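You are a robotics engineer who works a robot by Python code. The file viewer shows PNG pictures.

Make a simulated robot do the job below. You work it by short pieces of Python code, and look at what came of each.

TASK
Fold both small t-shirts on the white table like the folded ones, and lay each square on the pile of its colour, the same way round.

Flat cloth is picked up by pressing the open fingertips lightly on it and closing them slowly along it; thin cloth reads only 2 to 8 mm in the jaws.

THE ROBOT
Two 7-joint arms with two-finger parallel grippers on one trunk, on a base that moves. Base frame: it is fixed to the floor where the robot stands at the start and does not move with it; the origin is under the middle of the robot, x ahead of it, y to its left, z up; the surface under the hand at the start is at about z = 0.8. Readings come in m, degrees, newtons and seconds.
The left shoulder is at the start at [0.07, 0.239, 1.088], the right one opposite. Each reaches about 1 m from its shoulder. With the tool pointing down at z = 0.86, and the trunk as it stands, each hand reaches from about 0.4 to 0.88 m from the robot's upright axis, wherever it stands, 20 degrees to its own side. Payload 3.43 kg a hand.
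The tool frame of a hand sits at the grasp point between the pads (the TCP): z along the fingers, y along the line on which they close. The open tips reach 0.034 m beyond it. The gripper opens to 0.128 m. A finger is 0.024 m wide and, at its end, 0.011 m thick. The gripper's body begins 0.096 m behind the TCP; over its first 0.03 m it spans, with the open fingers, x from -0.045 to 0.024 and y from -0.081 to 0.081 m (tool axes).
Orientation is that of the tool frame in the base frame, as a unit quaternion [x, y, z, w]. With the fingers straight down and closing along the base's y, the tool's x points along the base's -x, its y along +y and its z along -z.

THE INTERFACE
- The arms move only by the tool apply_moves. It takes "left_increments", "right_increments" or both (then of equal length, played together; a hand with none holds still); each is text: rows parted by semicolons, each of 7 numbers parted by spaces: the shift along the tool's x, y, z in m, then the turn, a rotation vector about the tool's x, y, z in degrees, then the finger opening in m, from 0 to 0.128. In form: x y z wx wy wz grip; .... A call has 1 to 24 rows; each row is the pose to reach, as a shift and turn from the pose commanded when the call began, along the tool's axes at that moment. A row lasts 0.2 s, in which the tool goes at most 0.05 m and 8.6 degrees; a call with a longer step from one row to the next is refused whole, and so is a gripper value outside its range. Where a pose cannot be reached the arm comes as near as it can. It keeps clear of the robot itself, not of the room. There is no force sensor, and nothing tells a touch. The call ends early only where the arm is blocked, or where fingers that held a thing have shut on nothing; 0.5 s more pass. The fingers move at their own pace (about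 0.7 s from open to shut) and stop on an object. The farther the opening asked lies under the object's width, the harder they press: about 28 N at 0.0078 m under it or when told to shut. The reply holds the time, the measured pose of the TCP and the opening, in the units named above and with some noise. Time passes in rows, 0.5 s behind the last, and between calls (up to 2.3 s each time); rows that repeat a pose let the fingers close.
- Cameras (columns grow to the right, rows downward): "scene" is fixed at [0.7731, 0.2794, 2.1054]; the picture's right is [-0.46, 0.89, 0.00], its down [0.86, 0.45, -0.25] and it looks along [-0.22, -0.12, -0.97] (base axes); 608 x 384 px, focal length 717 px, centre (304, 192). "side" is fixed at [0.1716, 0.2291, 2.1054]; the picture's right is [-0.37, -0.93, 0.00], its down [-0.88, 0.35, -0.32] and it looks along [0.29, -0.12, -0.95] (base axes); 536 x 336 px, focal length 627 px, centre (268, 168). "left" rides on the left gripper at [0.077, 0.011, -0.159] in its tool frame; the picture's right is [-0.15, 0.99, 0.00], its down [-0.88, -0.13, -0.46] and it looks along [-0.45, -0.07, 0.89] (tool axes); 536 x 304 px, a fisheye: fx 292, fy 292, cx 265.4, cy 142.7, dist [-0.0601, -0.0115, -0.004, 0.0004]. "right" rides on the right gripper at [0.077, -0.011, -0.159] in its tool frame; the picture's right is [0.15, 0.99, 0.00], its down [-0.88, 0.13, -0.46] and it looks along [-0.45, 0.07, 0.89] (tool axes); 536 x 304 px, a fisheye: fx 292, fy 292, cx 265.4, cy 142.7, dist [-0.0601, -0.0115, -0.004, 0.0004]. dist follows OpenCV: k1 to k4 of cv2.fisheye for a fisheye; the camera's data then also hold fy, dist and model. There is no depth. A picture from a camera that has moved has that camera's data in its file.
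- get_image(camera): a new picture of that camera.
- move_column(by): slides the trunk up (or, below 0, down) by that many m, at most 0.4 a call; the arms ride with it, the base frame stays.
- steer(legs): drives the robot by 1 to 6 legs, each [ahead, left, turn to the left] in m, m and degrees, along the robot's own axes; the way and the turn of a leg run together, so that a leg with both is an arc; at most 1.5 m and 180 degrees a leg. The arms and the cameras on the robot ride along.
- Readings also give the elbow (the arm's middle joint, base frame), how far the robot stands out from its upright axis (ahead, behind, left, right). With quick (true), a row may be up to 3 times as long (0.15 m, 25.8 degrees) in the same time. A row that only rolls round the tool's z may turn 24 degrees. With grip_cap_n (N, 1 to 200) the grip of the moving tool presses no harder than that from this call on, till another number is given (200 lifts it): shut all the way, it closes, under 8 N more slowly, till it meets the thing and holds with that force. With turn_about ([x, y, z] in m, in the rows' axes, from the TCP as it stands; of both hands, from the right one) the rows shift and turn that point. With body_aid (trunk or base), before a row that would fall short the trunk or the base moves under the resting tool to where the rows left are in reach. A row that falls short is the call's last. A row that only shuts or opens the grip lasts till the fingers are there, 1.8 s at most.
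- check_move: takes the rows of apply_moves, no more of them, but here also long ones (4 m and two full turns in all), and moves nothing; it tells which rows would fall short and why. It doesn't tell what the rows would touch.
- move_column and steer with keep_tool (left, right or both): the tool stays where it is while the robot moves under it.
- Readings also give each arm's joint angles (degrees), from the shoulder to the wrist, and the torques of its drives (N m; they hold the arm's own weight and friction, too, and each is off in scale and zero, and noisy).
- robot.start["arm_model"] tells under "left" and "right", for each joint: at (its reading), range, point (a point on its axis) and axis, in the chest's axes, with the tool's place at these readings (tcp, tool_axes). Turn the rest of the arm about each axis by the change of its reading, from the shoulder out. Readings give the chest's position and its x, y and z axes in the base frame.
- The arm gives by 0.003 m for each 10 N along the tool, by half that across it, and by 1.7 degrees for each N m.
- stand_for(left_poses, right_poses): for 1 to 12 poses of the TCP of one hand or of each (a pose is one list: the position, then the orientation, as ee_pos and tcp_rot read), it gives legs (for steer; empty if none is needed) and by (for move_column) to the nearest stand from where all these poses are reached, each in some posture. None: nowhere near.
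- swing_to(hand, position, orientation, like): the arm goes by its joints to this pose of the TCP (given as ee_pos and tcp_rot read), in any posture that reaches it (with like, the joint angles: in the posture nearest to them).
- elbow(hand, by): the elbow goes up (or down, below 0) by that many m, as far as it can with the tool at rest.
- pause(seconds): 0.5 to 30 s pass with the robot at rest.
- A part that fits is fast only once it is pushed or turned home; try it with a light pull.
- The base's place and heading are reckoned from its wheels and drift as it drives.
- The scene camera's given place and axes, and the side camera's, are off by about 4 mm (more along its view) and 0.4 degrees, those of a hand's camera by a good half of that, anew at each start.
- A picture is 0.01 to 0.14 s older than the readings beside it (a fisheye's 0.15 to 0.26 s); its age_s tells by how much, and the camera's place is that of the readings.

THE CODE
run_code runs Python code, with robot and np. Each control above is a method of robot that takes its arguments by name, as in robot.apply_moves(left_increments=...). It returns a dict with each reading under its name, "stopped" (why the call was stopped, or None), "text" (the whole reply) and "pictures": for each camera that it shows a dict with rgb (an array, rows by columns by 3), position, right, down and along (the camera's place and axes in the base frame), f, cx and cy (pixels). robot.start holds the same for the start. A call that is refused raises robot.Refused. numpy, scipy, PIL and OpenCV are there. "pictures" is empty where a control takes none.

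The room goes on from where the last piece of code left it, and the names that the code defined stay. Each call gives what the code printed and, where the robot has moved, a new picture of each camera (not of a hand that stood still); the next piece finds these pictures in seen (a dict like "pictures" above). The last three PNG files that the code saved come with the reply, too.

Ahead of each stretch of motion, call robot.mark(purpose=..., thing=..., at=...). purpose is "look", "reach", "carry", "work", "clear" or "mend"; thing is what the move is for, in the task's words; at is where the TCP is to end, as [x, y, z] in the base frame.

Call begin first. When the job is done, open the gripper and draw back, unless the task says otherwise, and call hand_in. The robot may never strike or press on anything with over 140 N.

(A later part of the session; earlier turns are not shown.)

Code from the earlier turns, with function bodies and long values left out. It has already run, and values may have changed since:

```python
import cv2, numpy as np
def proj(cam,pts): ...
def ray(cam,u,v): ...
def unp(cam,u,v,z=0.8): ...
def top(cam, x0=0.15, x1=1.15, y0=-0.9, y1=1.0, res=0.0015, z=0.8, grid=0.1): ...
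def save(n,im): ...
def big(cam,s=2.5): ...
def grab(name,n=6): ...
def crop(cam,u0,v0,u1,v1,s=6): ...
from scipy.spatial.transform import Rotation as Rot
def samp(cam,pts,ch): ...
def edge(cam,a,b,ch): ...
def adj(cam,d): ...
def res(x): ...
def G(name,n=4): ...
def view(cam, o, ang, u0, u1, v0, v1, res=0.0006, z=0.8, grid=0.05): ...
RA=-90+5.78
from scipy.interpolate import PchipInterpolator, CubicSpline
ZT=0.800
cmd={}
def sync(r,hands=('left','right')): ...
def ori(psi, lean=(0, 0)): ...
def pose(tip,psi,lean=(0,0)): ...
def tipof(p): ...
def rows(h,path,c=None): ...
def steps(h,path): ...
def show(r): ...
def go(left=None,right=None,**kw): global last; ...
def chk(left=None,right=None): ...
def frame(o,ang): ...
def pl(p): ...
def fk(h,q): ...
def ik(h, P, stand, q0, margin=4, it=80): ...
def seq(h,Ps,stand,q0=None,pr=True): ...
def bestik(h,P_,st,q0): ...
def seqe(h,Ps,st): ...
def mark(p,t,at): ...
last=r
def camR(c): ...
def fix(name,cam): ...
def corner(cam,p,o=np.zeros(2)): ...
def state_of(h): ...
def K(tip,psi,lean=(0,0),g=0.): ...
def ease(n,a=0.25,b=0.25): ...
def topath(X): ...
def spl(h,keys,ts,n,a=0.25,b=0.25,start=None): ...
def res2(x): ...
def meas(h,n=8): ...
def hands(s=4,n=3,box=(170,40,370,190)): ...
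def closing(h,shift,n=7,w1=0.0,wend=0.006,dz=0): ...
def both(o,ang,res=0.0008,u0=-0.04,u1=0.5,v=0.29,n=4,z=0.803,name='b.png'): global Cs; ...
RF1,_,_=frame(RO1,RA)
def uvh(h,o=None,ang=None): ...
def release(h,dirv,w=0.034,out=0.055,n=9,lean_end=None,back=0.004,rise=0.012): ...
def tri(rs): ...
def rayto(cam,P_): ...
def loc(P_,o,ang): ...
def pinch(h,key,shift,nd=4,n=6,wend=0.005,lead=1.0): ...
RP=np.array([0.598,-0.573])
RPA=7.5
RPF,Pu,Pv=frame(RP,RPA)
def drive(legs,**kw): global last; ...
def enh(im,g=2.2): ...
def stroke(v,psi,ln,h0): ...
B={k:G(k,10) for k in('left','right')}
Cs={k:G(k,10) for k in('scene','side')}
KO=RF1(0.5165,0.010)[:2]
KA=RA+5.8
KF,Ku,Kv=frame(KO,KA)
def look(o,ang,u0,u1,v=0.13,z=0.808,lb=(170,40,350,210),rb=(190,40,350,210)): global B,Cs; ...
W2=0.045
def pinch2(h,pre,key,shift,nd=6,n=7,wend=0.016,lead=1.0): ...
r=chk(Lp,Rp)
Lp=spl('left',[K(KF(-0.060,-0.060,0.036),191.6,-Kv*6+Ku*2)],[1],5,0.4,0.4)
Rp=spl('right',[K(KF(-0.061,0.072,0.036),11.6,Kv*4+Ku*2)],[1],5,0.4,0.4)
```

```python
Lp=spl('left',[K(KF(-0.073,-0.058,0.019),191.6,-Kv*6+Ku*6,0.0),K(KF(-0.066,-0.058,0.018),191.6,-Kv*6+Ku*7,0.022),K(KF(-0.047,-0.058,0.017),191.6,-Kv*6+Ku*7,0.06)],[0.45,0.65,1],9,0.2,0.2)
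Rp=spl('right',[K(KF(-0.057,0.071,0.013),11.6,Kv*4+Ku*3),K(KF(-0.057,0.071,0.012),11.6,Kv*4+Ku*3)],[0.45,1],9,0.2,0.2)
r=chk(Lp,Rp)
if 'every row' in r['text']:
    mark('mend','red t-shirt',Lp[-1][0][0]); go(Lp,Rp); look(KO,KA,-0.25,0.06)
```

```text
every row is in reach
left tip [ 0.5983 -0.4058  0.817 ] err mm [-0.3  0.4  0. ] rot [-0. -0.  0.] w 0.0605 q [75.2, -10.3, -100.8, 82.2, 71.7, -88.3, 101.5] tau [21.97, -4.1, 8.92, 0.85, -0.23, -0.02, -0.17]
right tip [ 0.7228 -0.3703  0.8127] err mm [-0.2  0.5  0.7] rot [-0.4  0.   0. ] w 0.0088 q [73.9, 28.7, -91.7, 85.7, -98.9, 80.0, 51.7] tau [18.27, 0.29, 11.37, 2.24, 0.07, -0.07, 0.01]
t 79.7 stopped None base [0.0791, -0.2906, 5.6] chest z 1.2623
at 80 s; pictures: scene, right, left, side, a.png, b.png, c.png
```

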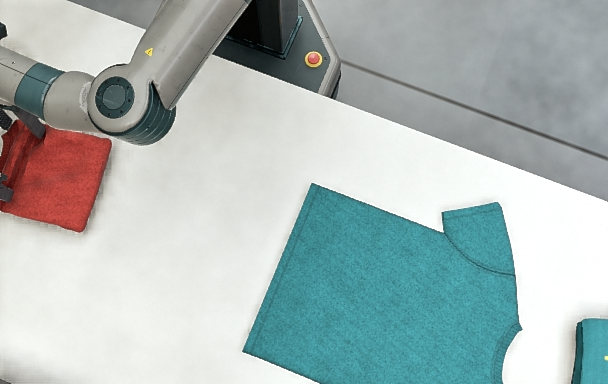

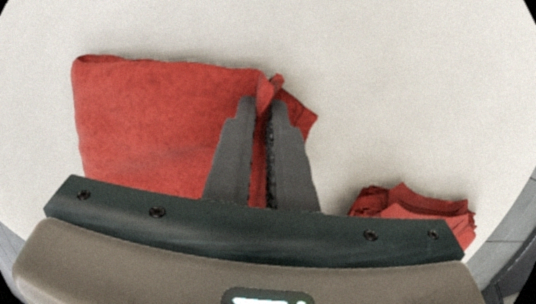

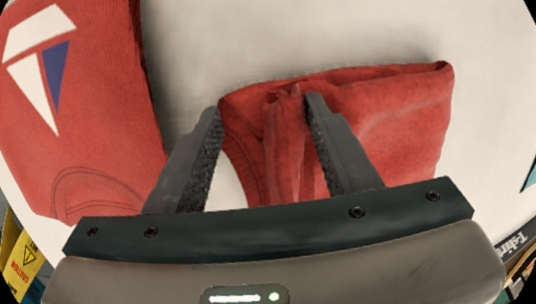

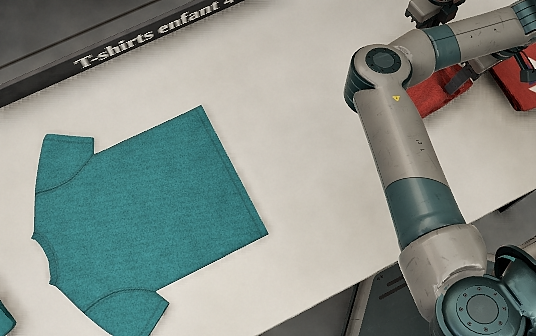

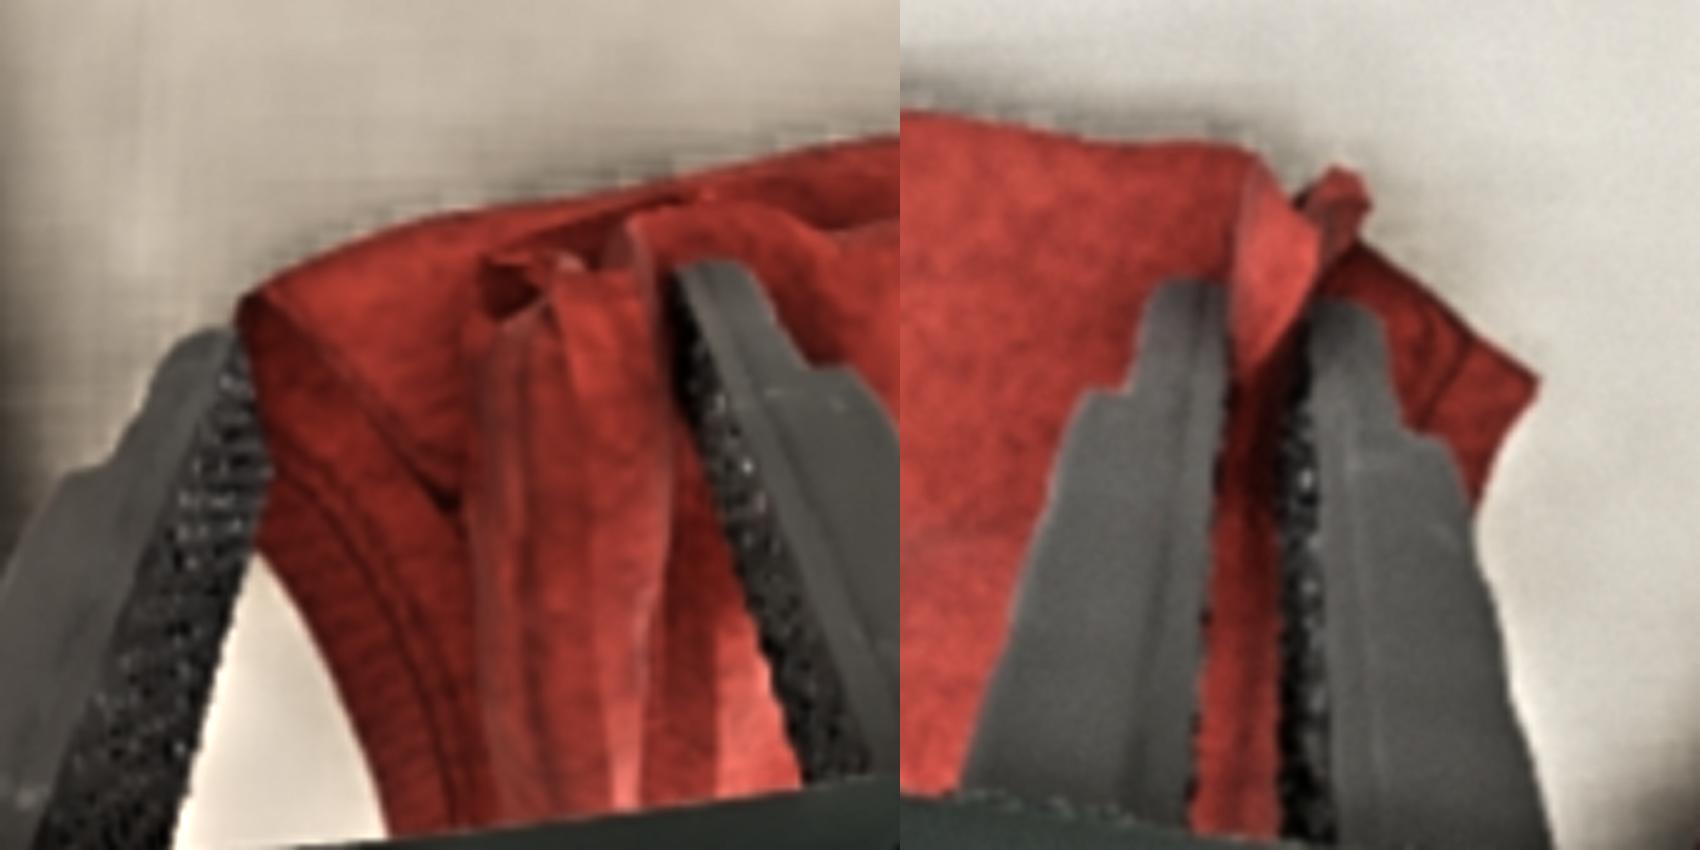

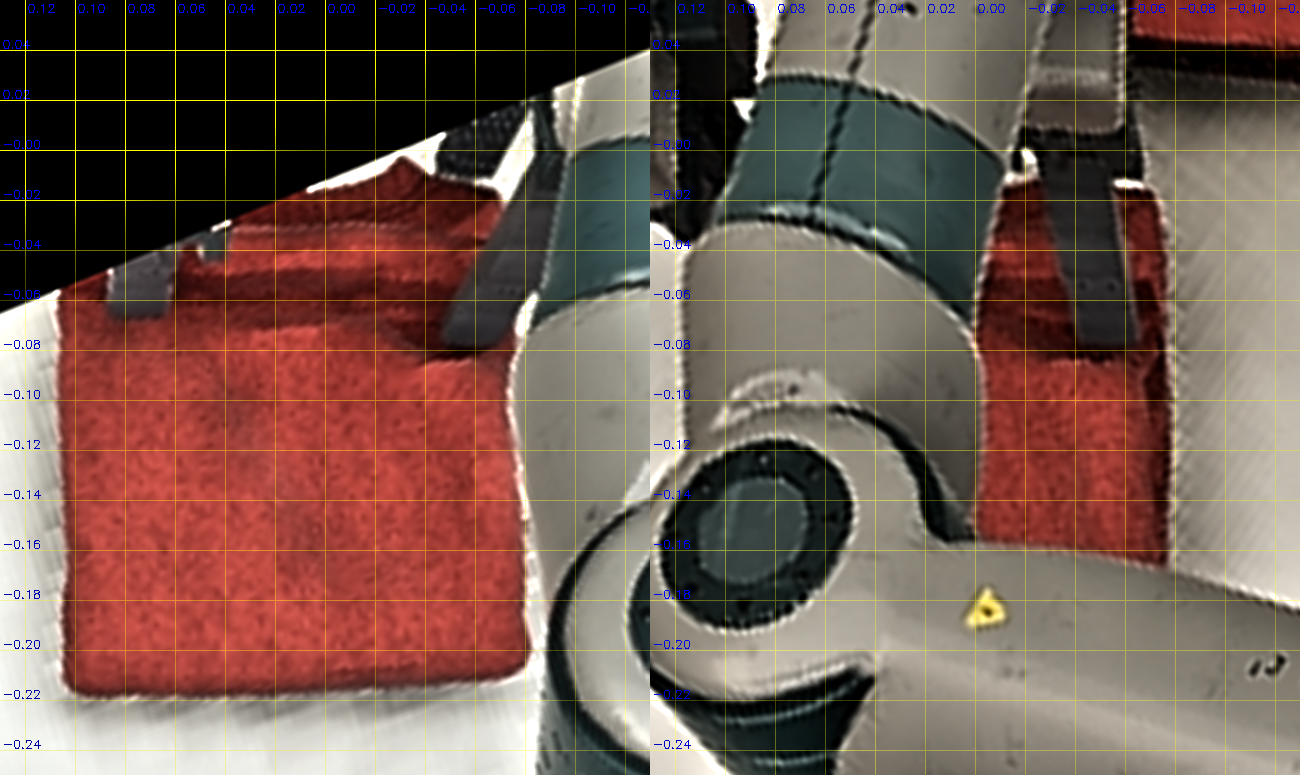

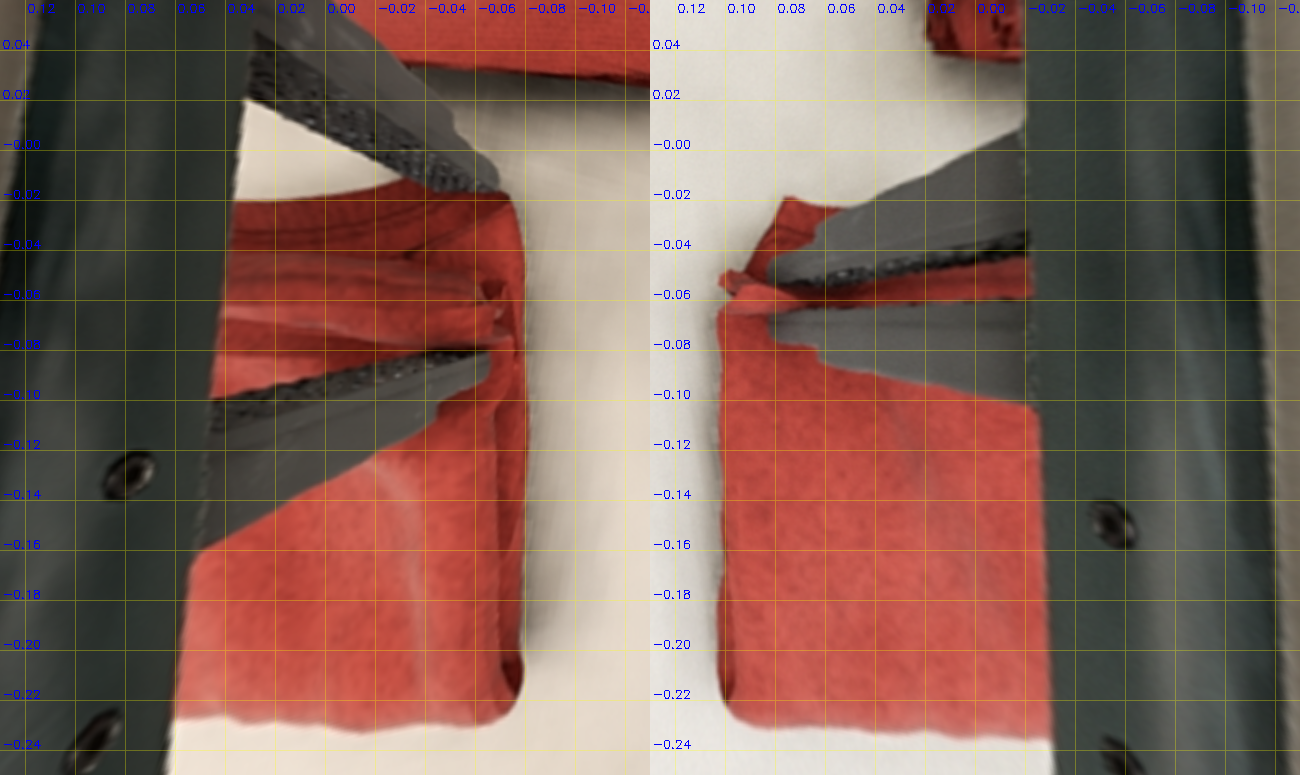

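```python
def pinch3(h,F,eu,b,psi,latlean,a_in,w,hz,diff,wend=0.014,n=8,pre=None,sgn=1):
    # the inner pad stays at a_in; the tool tilts so that the outer tip stays 'diff' lower
    def key(g,hh,lead=0):
        ge=max(g-lead,wend); th=np.degrees(np.arcsin(diff/(ge+0.011)))
        return K(F(a_in+sgn*ge/2,b,hh),psi,latlean+sgn*eu*min(th,12),g)
    k=key(w,hz); p=spl(h,[k] if pre is None else [key(w,pre),k],[1] if pre is None else [0.45,1],4 if pre is None else 6,0.2,0.6)
    gs=list(np.linspace(w,wend-0.004,n+1))+[0.0]
    return p+topath([key(g,hz,0.003) for g in gs])
Lp=pinch3('left',KF,Ku,-0.056,191.6,-Kv*5,-0.073,0.049,0.0040,0.006)
r=chk(Lp)
if 'every row' in r['text']:
    go(Lp); look(KO,KA,-0.25,0.06)
```

```text
every row is in reach
left tip [ 0.5974 -0.387   0.8067] err mm [0.5 0.1 2.7] rot [ 0.1 -0.3  0.2] w 0.0109 q [75.1, -11.4, -102.8, 79.0, 73.8, -90.6, 99.8] tau [18.79, -3.94, 6.02, 1.35, 0.26, 0.17, -0.03]
right tip [ 0.7225 -0.3702  0.8127] err mm [-0.5  0.6  0.7] rot [-0.4  0.   0. ] w 0.0088 q [73.9, 28.7, -91.7, 85.6, -98.9, 80.0, 51.7] tau [18.36, 0.98, 11.61, 2.36, 0.03, -0.1, 0.02]
t 84.1 stopped None base [0.0791, -0.2906, 5.6] chest z 1.2628
at 84 s; pictures: scene, left, side, a.png, b.png, c.png
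```

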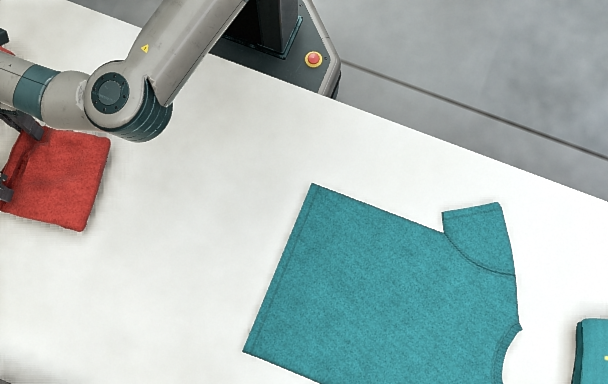

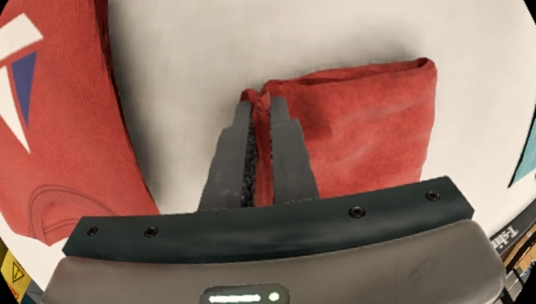

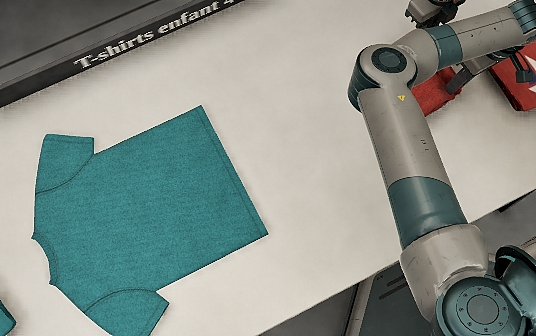

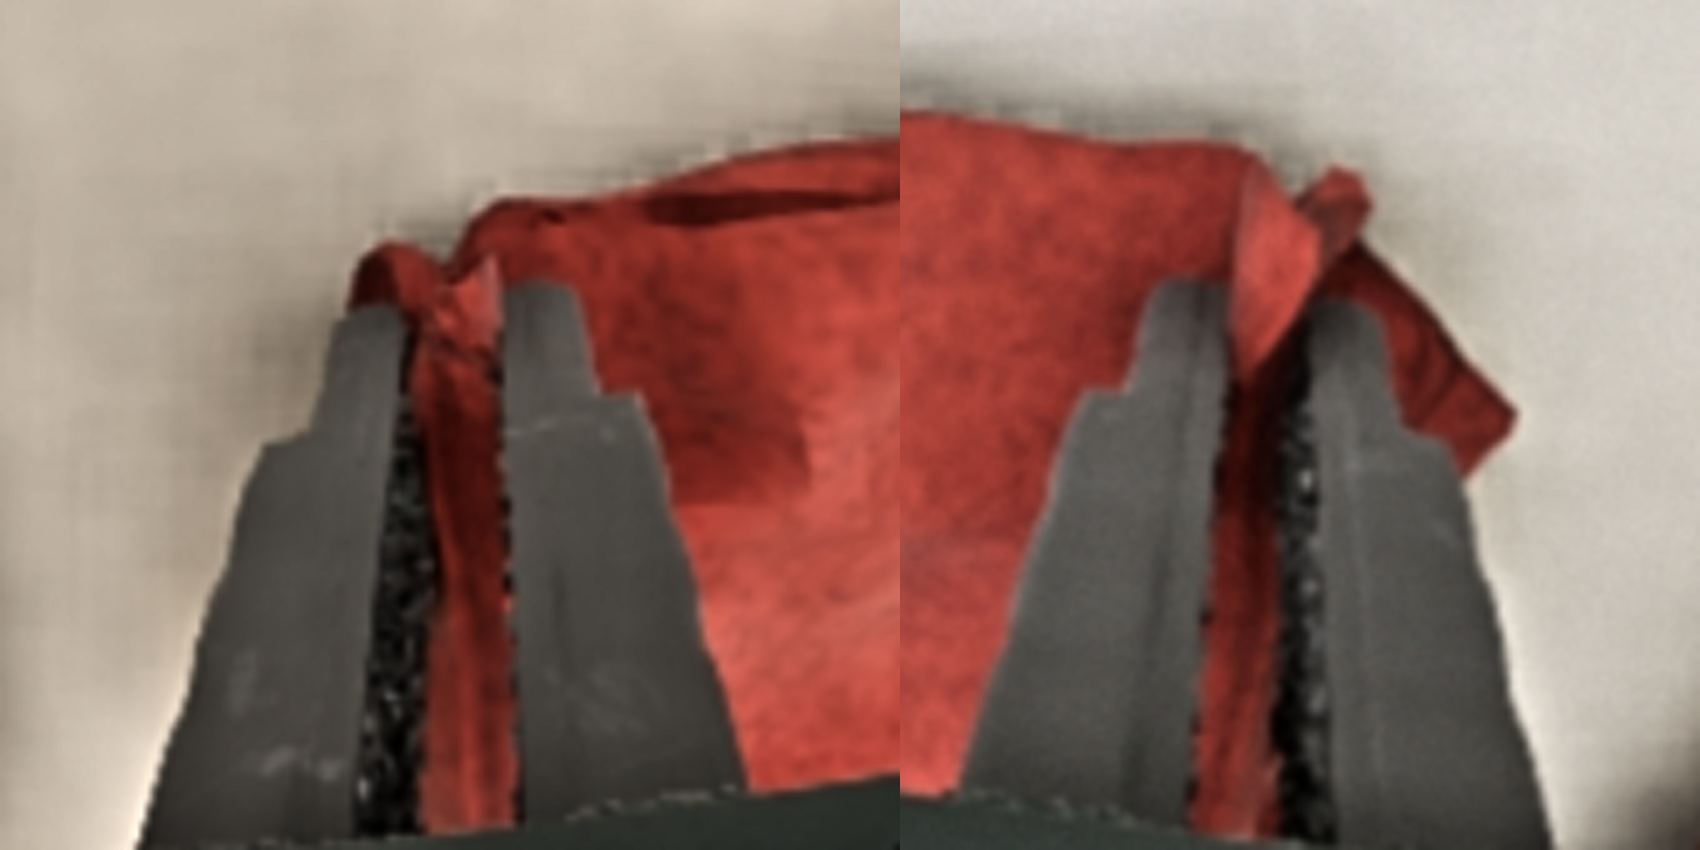

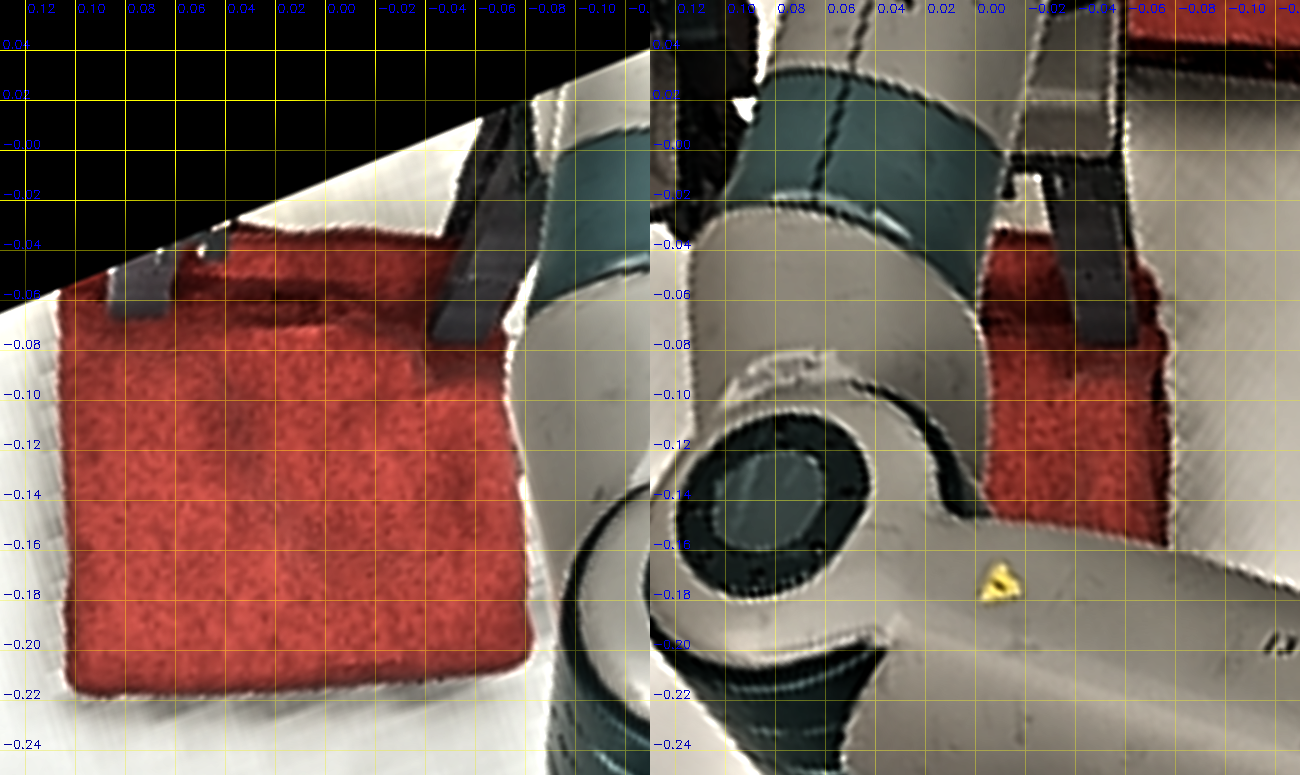

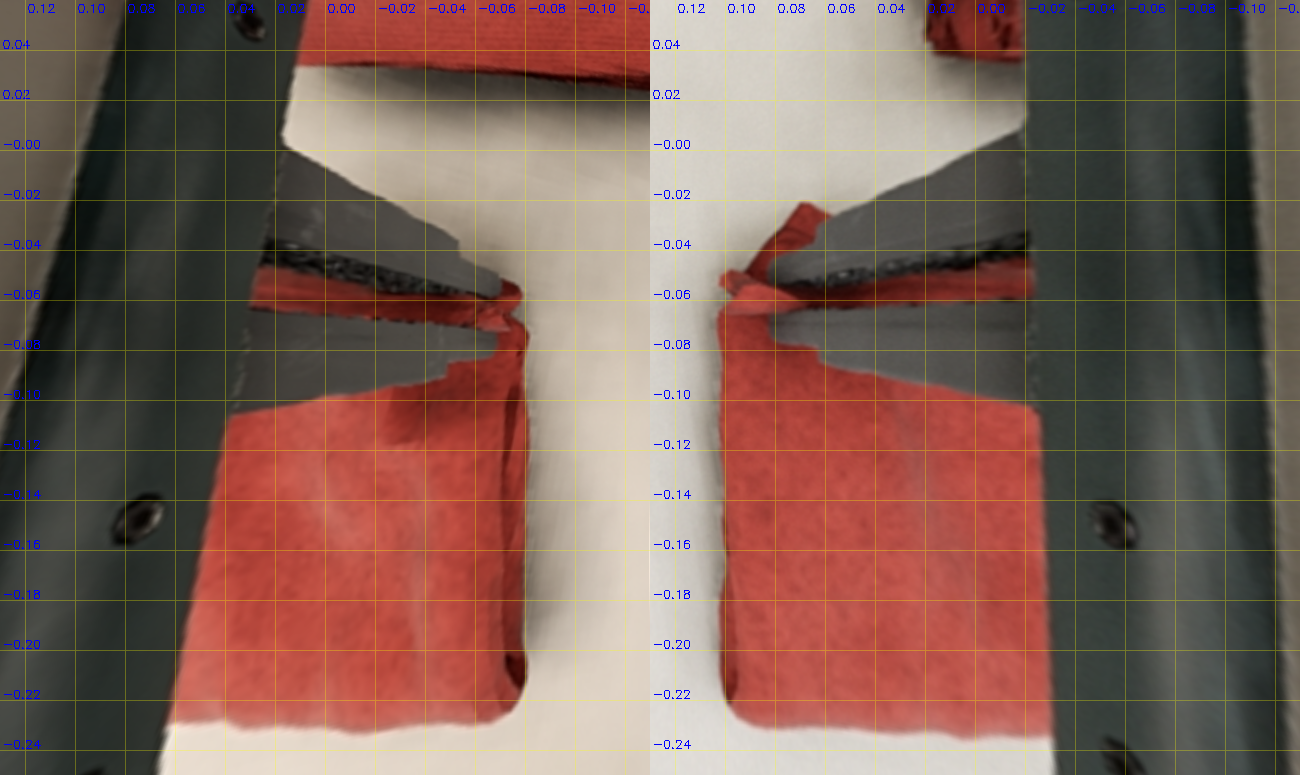

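```python
print(uvh('left',KO,KA),uvh('right',KO,KA))
Lp=spl('left',[K(KF(-0.080,-0.057,0.04),191.6,-Kv*5+Ku*6),K(KF(-0.122,-0.057,0.095),191.6,-Kv*6)],[0.45,1],8,0.35,0.3)
Rp=spl('right',[K(KF(-0.072,0.072,0.044),11.6,Kv*4+Ku*2),K(KF(-0.118,0.072,0.104),11.6,Kv*4)],[0.45,1],8,0.35,0.3)
r=chk(Lp,Rp)
if 'every row' in r['text']:
    mark('carry','red t-shirt',RPF(0.06,-0.065,0.09)); go(Lp,Rp); look(KO,KA,-0.25,0.06,lb=(190,20,370,200),rb=(160,20,320,200))
```

```text
[-0.066 -0.056  0.004] [-0.057  0.071  0.012]
every row is in reach
left tip [ 0.5843 -0.3318  0.8948] err mm [-0.1  0.6 -0.2] rot [0.2 0.3 0.3] w 0.0104 q [80.9, 4.6, -95.3, 104.5, 74.0, -88.4, 107.0] tau [23.2, -1.64, 8.76, 1.36, -0.02, -0.04, 0.01]
right tip [ 0.7111 -0.3101  0.9041] err mm [-0.6  0.5  0.1] rot [-0.1  0.1 -0.1] w 0.0088 q [81.1, 22.7, -89.6, 88.8, -94.9, 88.7, 60.4] tau [19.78, -0.05, 12.45, 1.82, -0.19, -0.02, 0.05]
t 86.5 stopped None base [0.079, -0.2906, 5.6] chest z 1.263
at 87 s; pictures: scene, right, left, side, a.png, b.png, c.png
```

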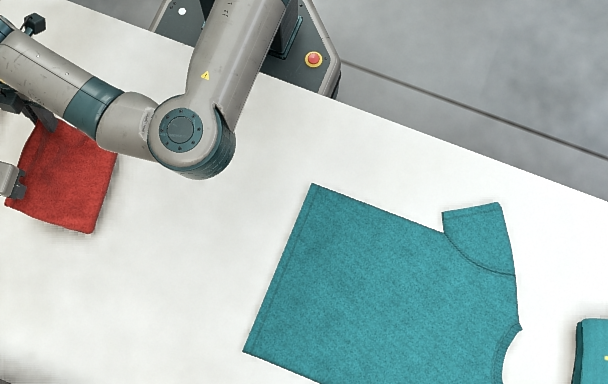

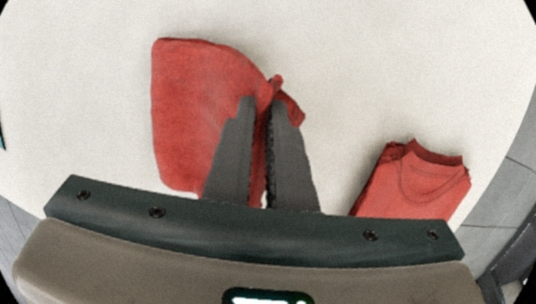

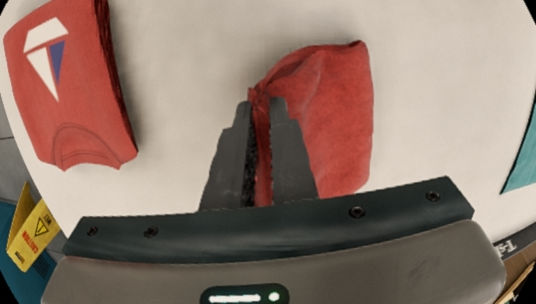

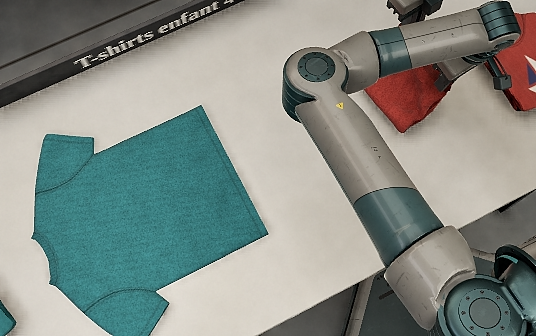

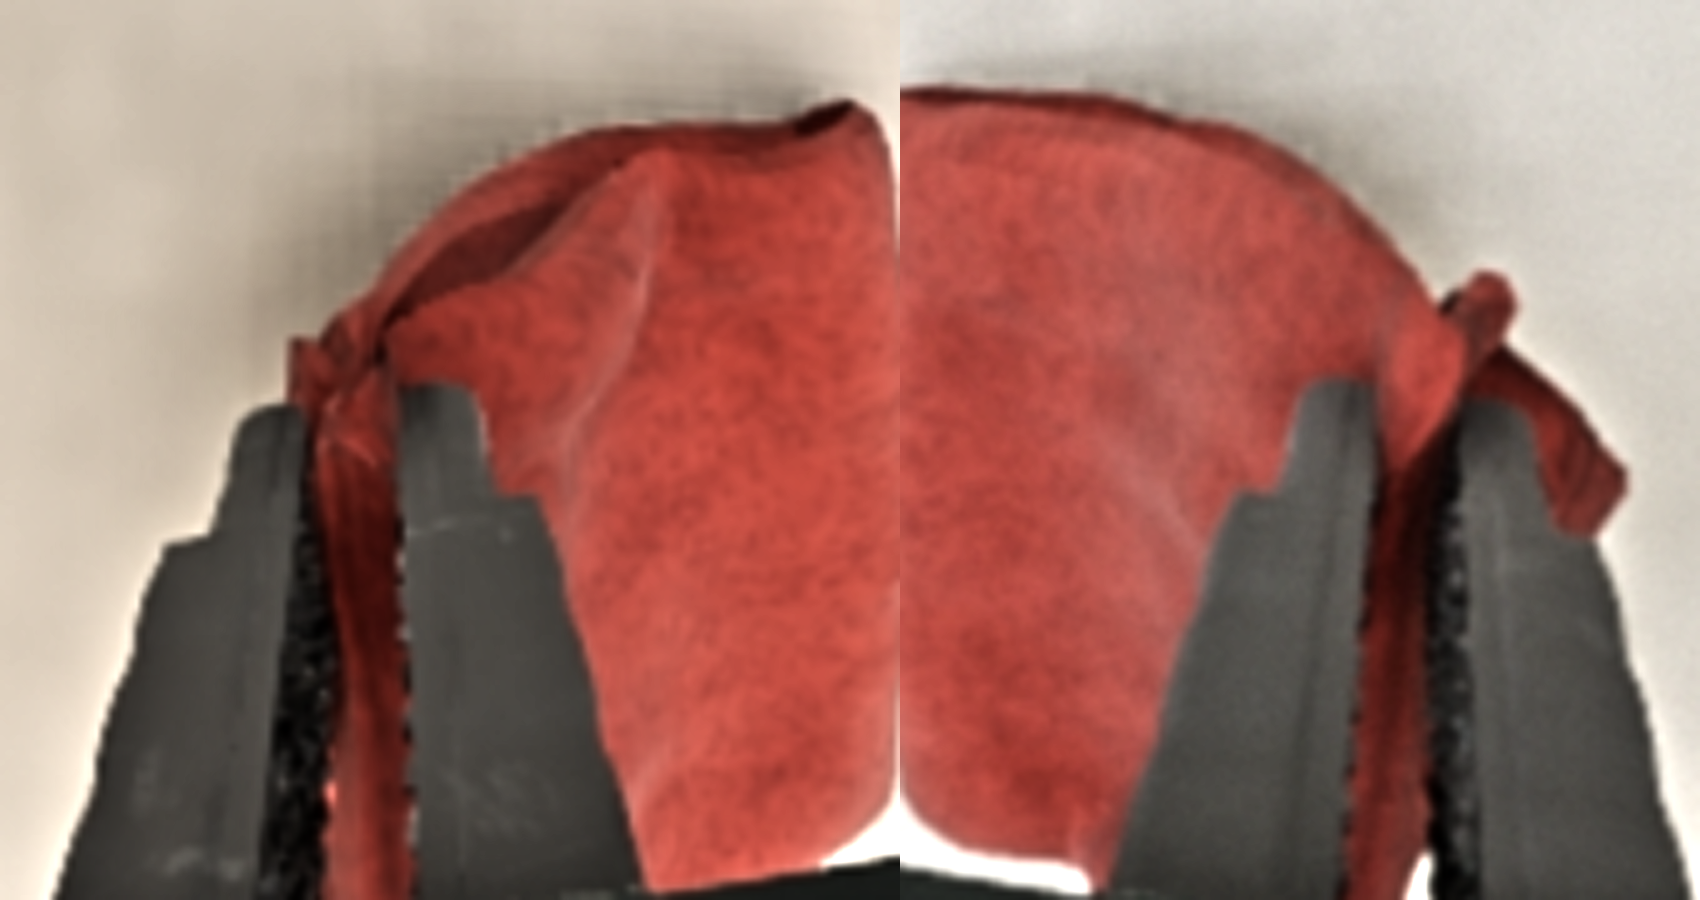

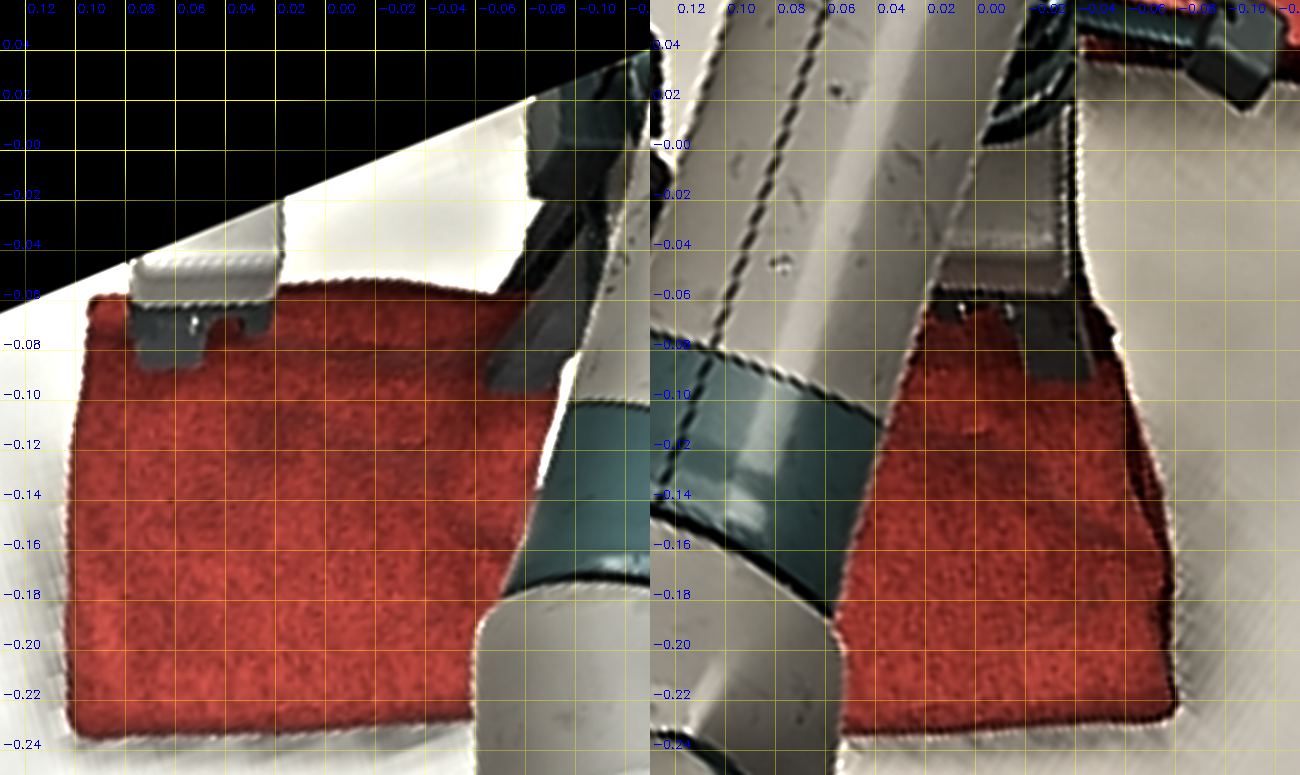

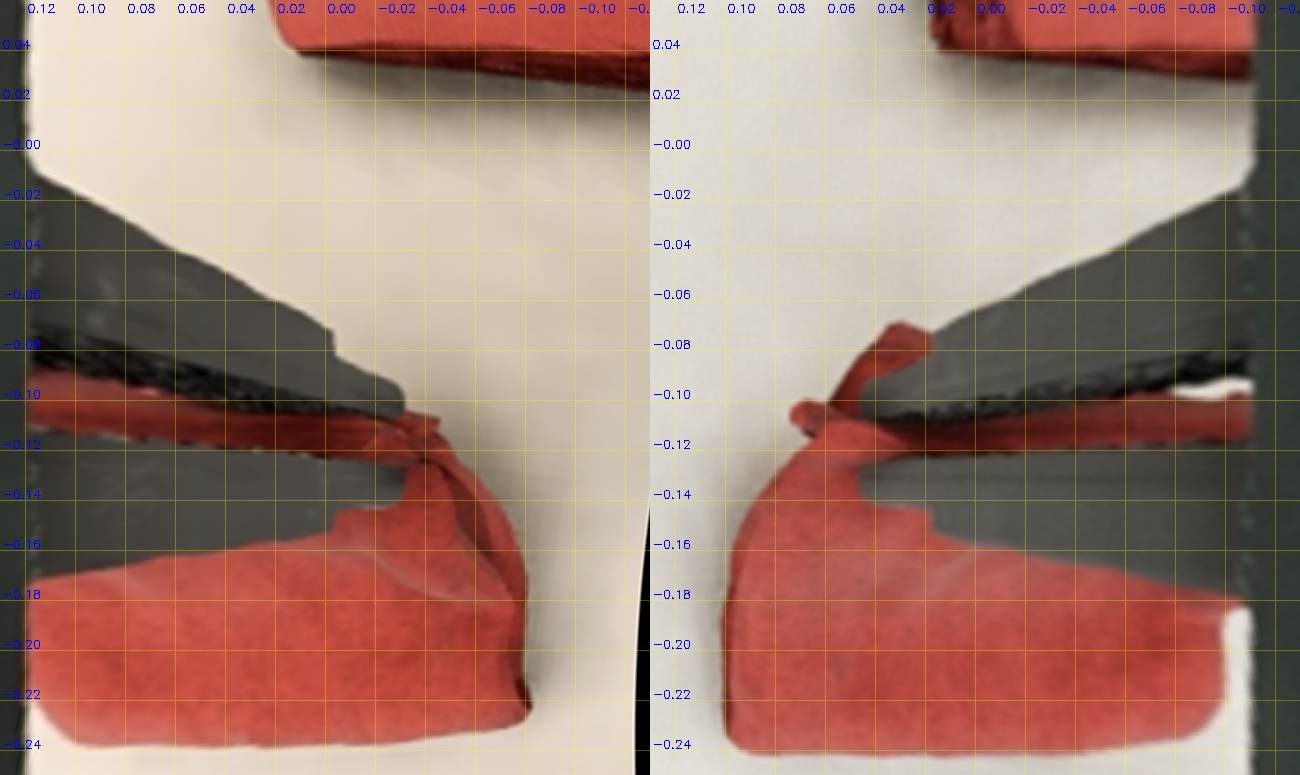

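```python
save('a.png',np.hstack([view(c,RP,RPA,-0.15,0.16,-0.13,0.13,0.0005,z=0.828,grid=0.02) for c in(B['left'],B['right'],Cs['side'])]))
save('b.png',np.hstack([crop(B['left'],0,0,160,190,5),crop(B['right'],340,90,500,280,5)]))
```

```text
at 87 s; pictures: a.png, b.png
```

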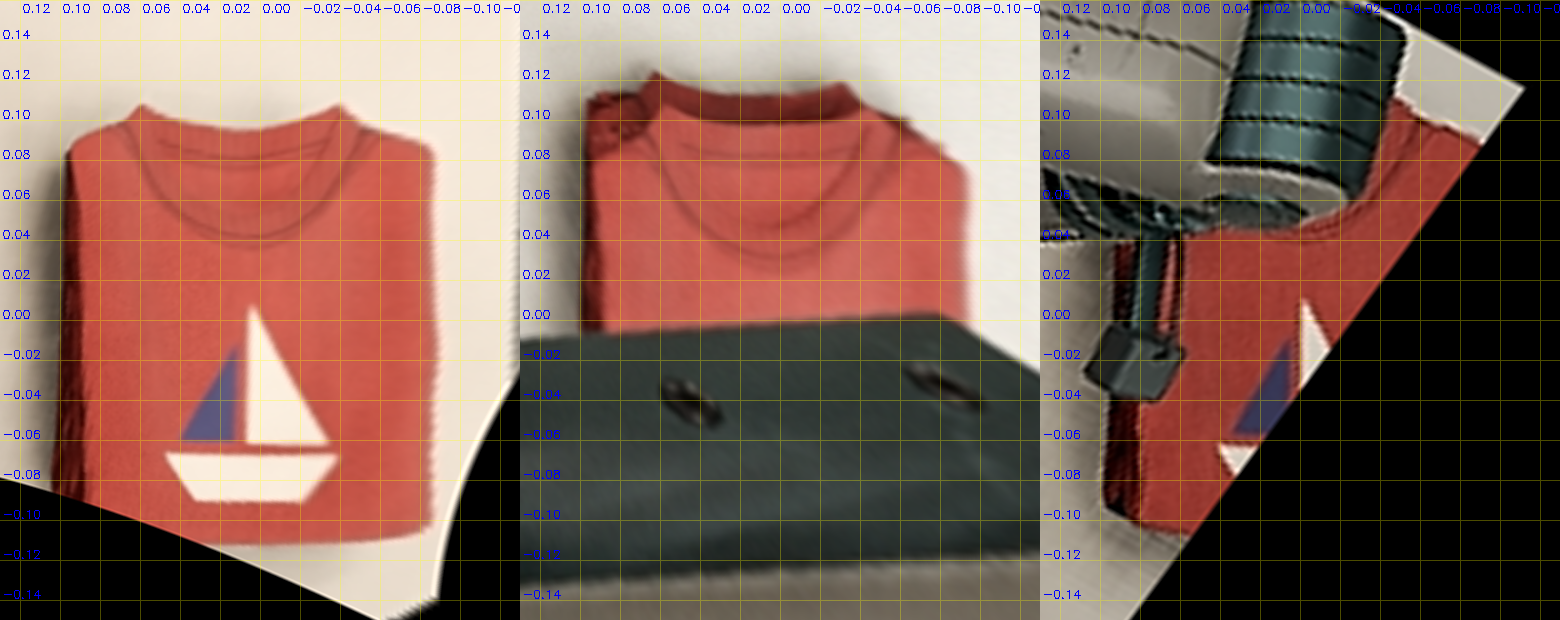

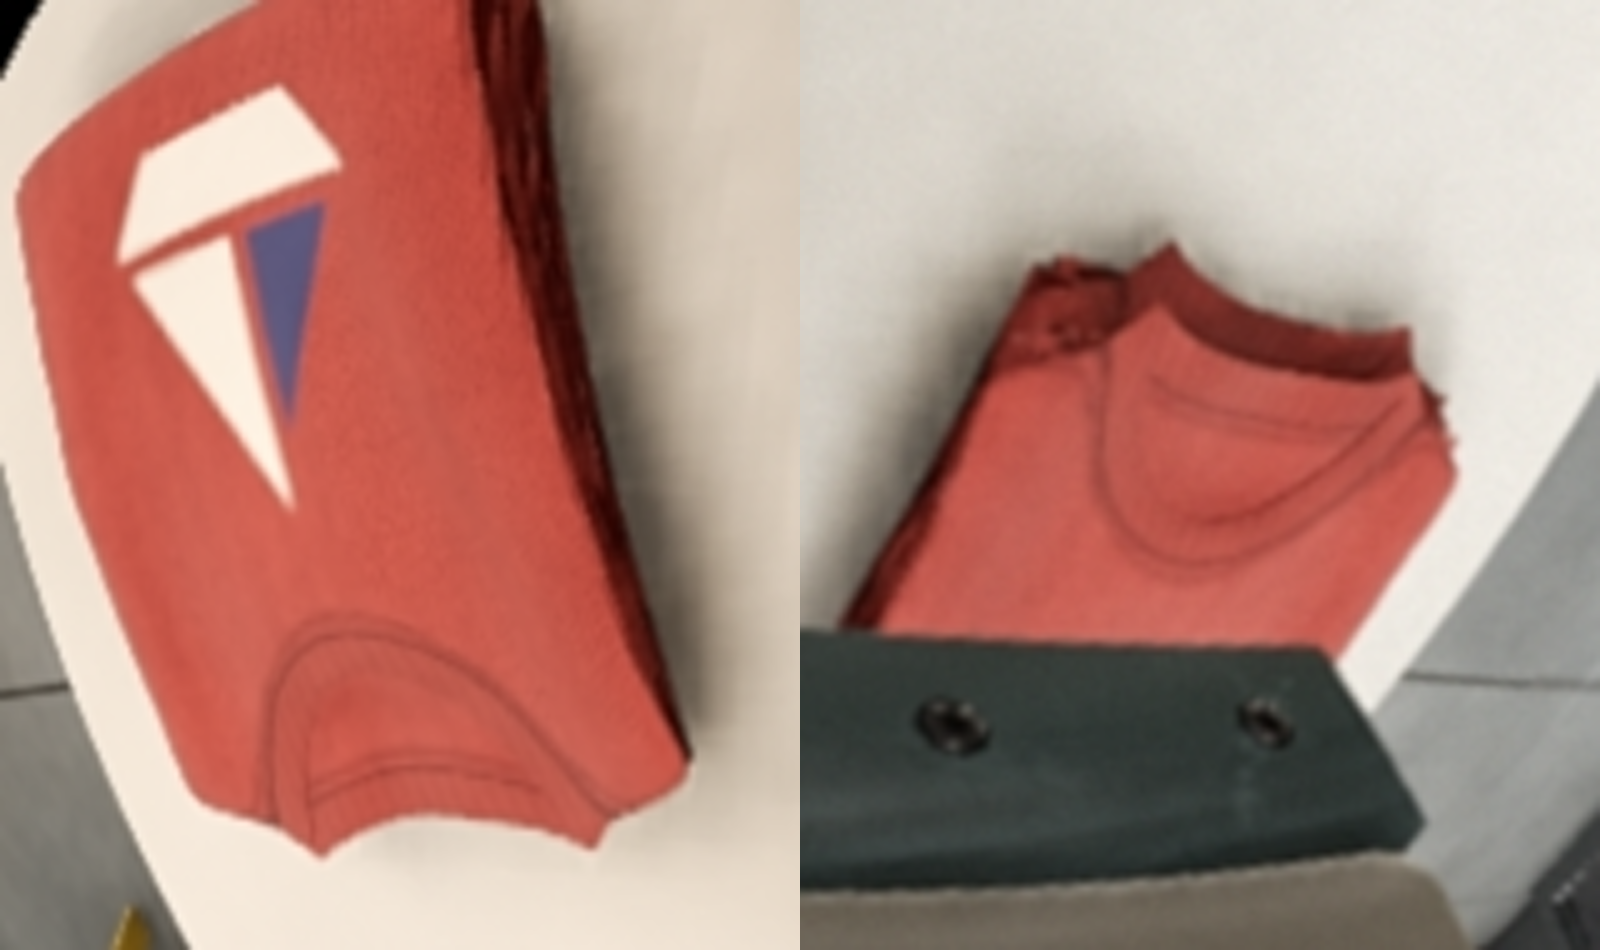

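```python
def pair(mid,face,hL,hR,half=0.0645,leanL=6,leanR=4,lean=0.,psiL=-90,psiR=90,da=0.0,g=0.):
    # face: heading of the way the print faces; the left hand is on the side face-90
    f=np.radians(face); ef=np.array([np.cos(f),np.sin(f)]); el=np.array([ef[1],-ef[0]])
    return (K(np.r_[np.array(mid)+el*half+ef*da/2,ZT+hL],face+psiL,el*leanL-ef*lean,g),K(np.r_[np.array(mid)-el*half-ef*da/2,ZT+hR],face+psiR,-el*leanR-ef*lean,g))
def pairpath(fun,n,a=0.2,b=0.2):
    X=[fun(s) for s in ease(n,a,b)]; return topath([x[0] for x in X]),topath([x[1] for x in X])
b0=np.array(last['robot x, y, heading']); b1=np.array([0.06,-0.365,-10.0])
def back(p): return b0[:2]+Rot.from_euler('z',b0[2]-b1[2],degrees=True).apply(np.r_[p-b1[:2],0])[:2]
m0=(tipof(cmd['left'])[:2]+tipof(cmd['right'])[:2])/2; m2=back(RPF(-0.128,0.006)[:2]); f2=RPA-180+(b0[2]-b1[2])
m1=KF(-0.165,0.0)[:2]; print(m0,m1,m2,f2)
I=PchipInterpolator([0,0.25,0.6,1],np.array([[*m0,KA,0.095,0.104,-0.004],[*m1,KA-6,0.172,0.182,0],[*((m1+m2)/2+np.array([-0.005,0.003])),KA-42,0.2,0.21,0],[*m2,f2,0.203,0.213,0]]),axis=0)
Lp,Rp=pairpath(lambda s:pair(I(s)[:2],I(s)[2],I(s)[3],I(s)[4],da=I(s)[5]),22,0.15,0.2)
print(steps('left',Lp),steps('right',Rp)); r=chk(Lp,Rp)
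```

```text
[ 0.64817239 -0.32153145] [ 0.63179193 -0.27895292] [ 0.53302561 -0.39095917] -156.9
(np.float64(0.0217695146452308), np.float64(6.4659851260113985)) (np.float64(0.021525106186144255), np.float64(6.465985126011377))
every row is in reach
at 87 s; pictures: scene, side
```

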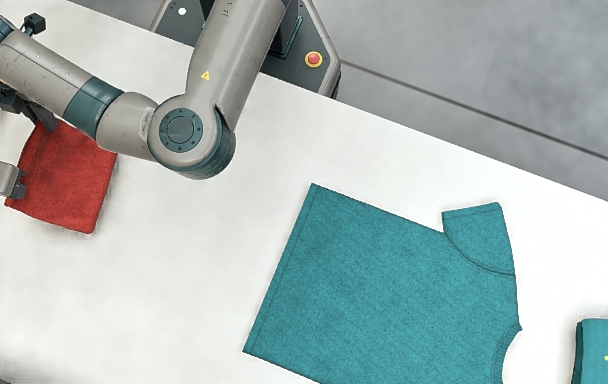

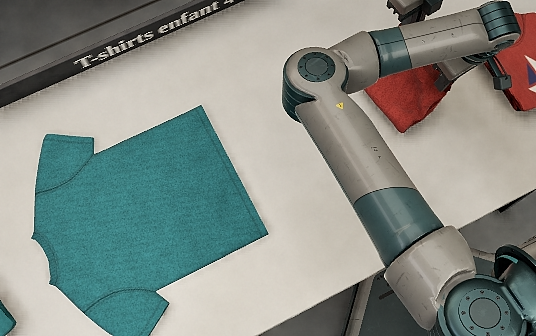

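```python
save('b.png',np.hstack([top(B[k],-1.0,2.0,-2.5,0.3,0.004,z=0.0,grid=0.5) for k in B]))
go(Lp,Rp); B={k:G(k,6) for k in('left','right')}
save('a.png',np.vstack([big(B['left'],2.2),big(B['right'],2.2)]))
save('c.png',np.hstack([top(B[k],-1.0,2.0,-2.5,0.3,0.004,z=0.0,grid=0.5) for k in B]))
```

```text
left tip [ 0.5078 -0.3303  1.0031] err mm [0.2 1.5 0.1] rot [-0.2  0.2  0.1] w 0.0097 q [89.7, 8.7, -87.9, 119.9, 86.9, -87.0, 38.7] tau [22.12, 0.13, 8.24, 0.24, -0.02, -0.04, -0.18]
right tip [ 0.5581 -0.449   1.0128] err mm [-0.2  1.2 -0.2] rot [0.2 0.1 0.1] w 0.0078 q [88.5, 50.2, -84.0, 130.3, -86.0, 90.6, 152.6] tau [13.63, 0.34, 11.15, 0.21, -0.07, -0.01, 0.09]
t 92.3 stopped None base [0.0791, -0.2906, 5.6] chest z 1.2623
at 93 s; pictures: scene, right, left, side, b.png, a.png, c.png
```

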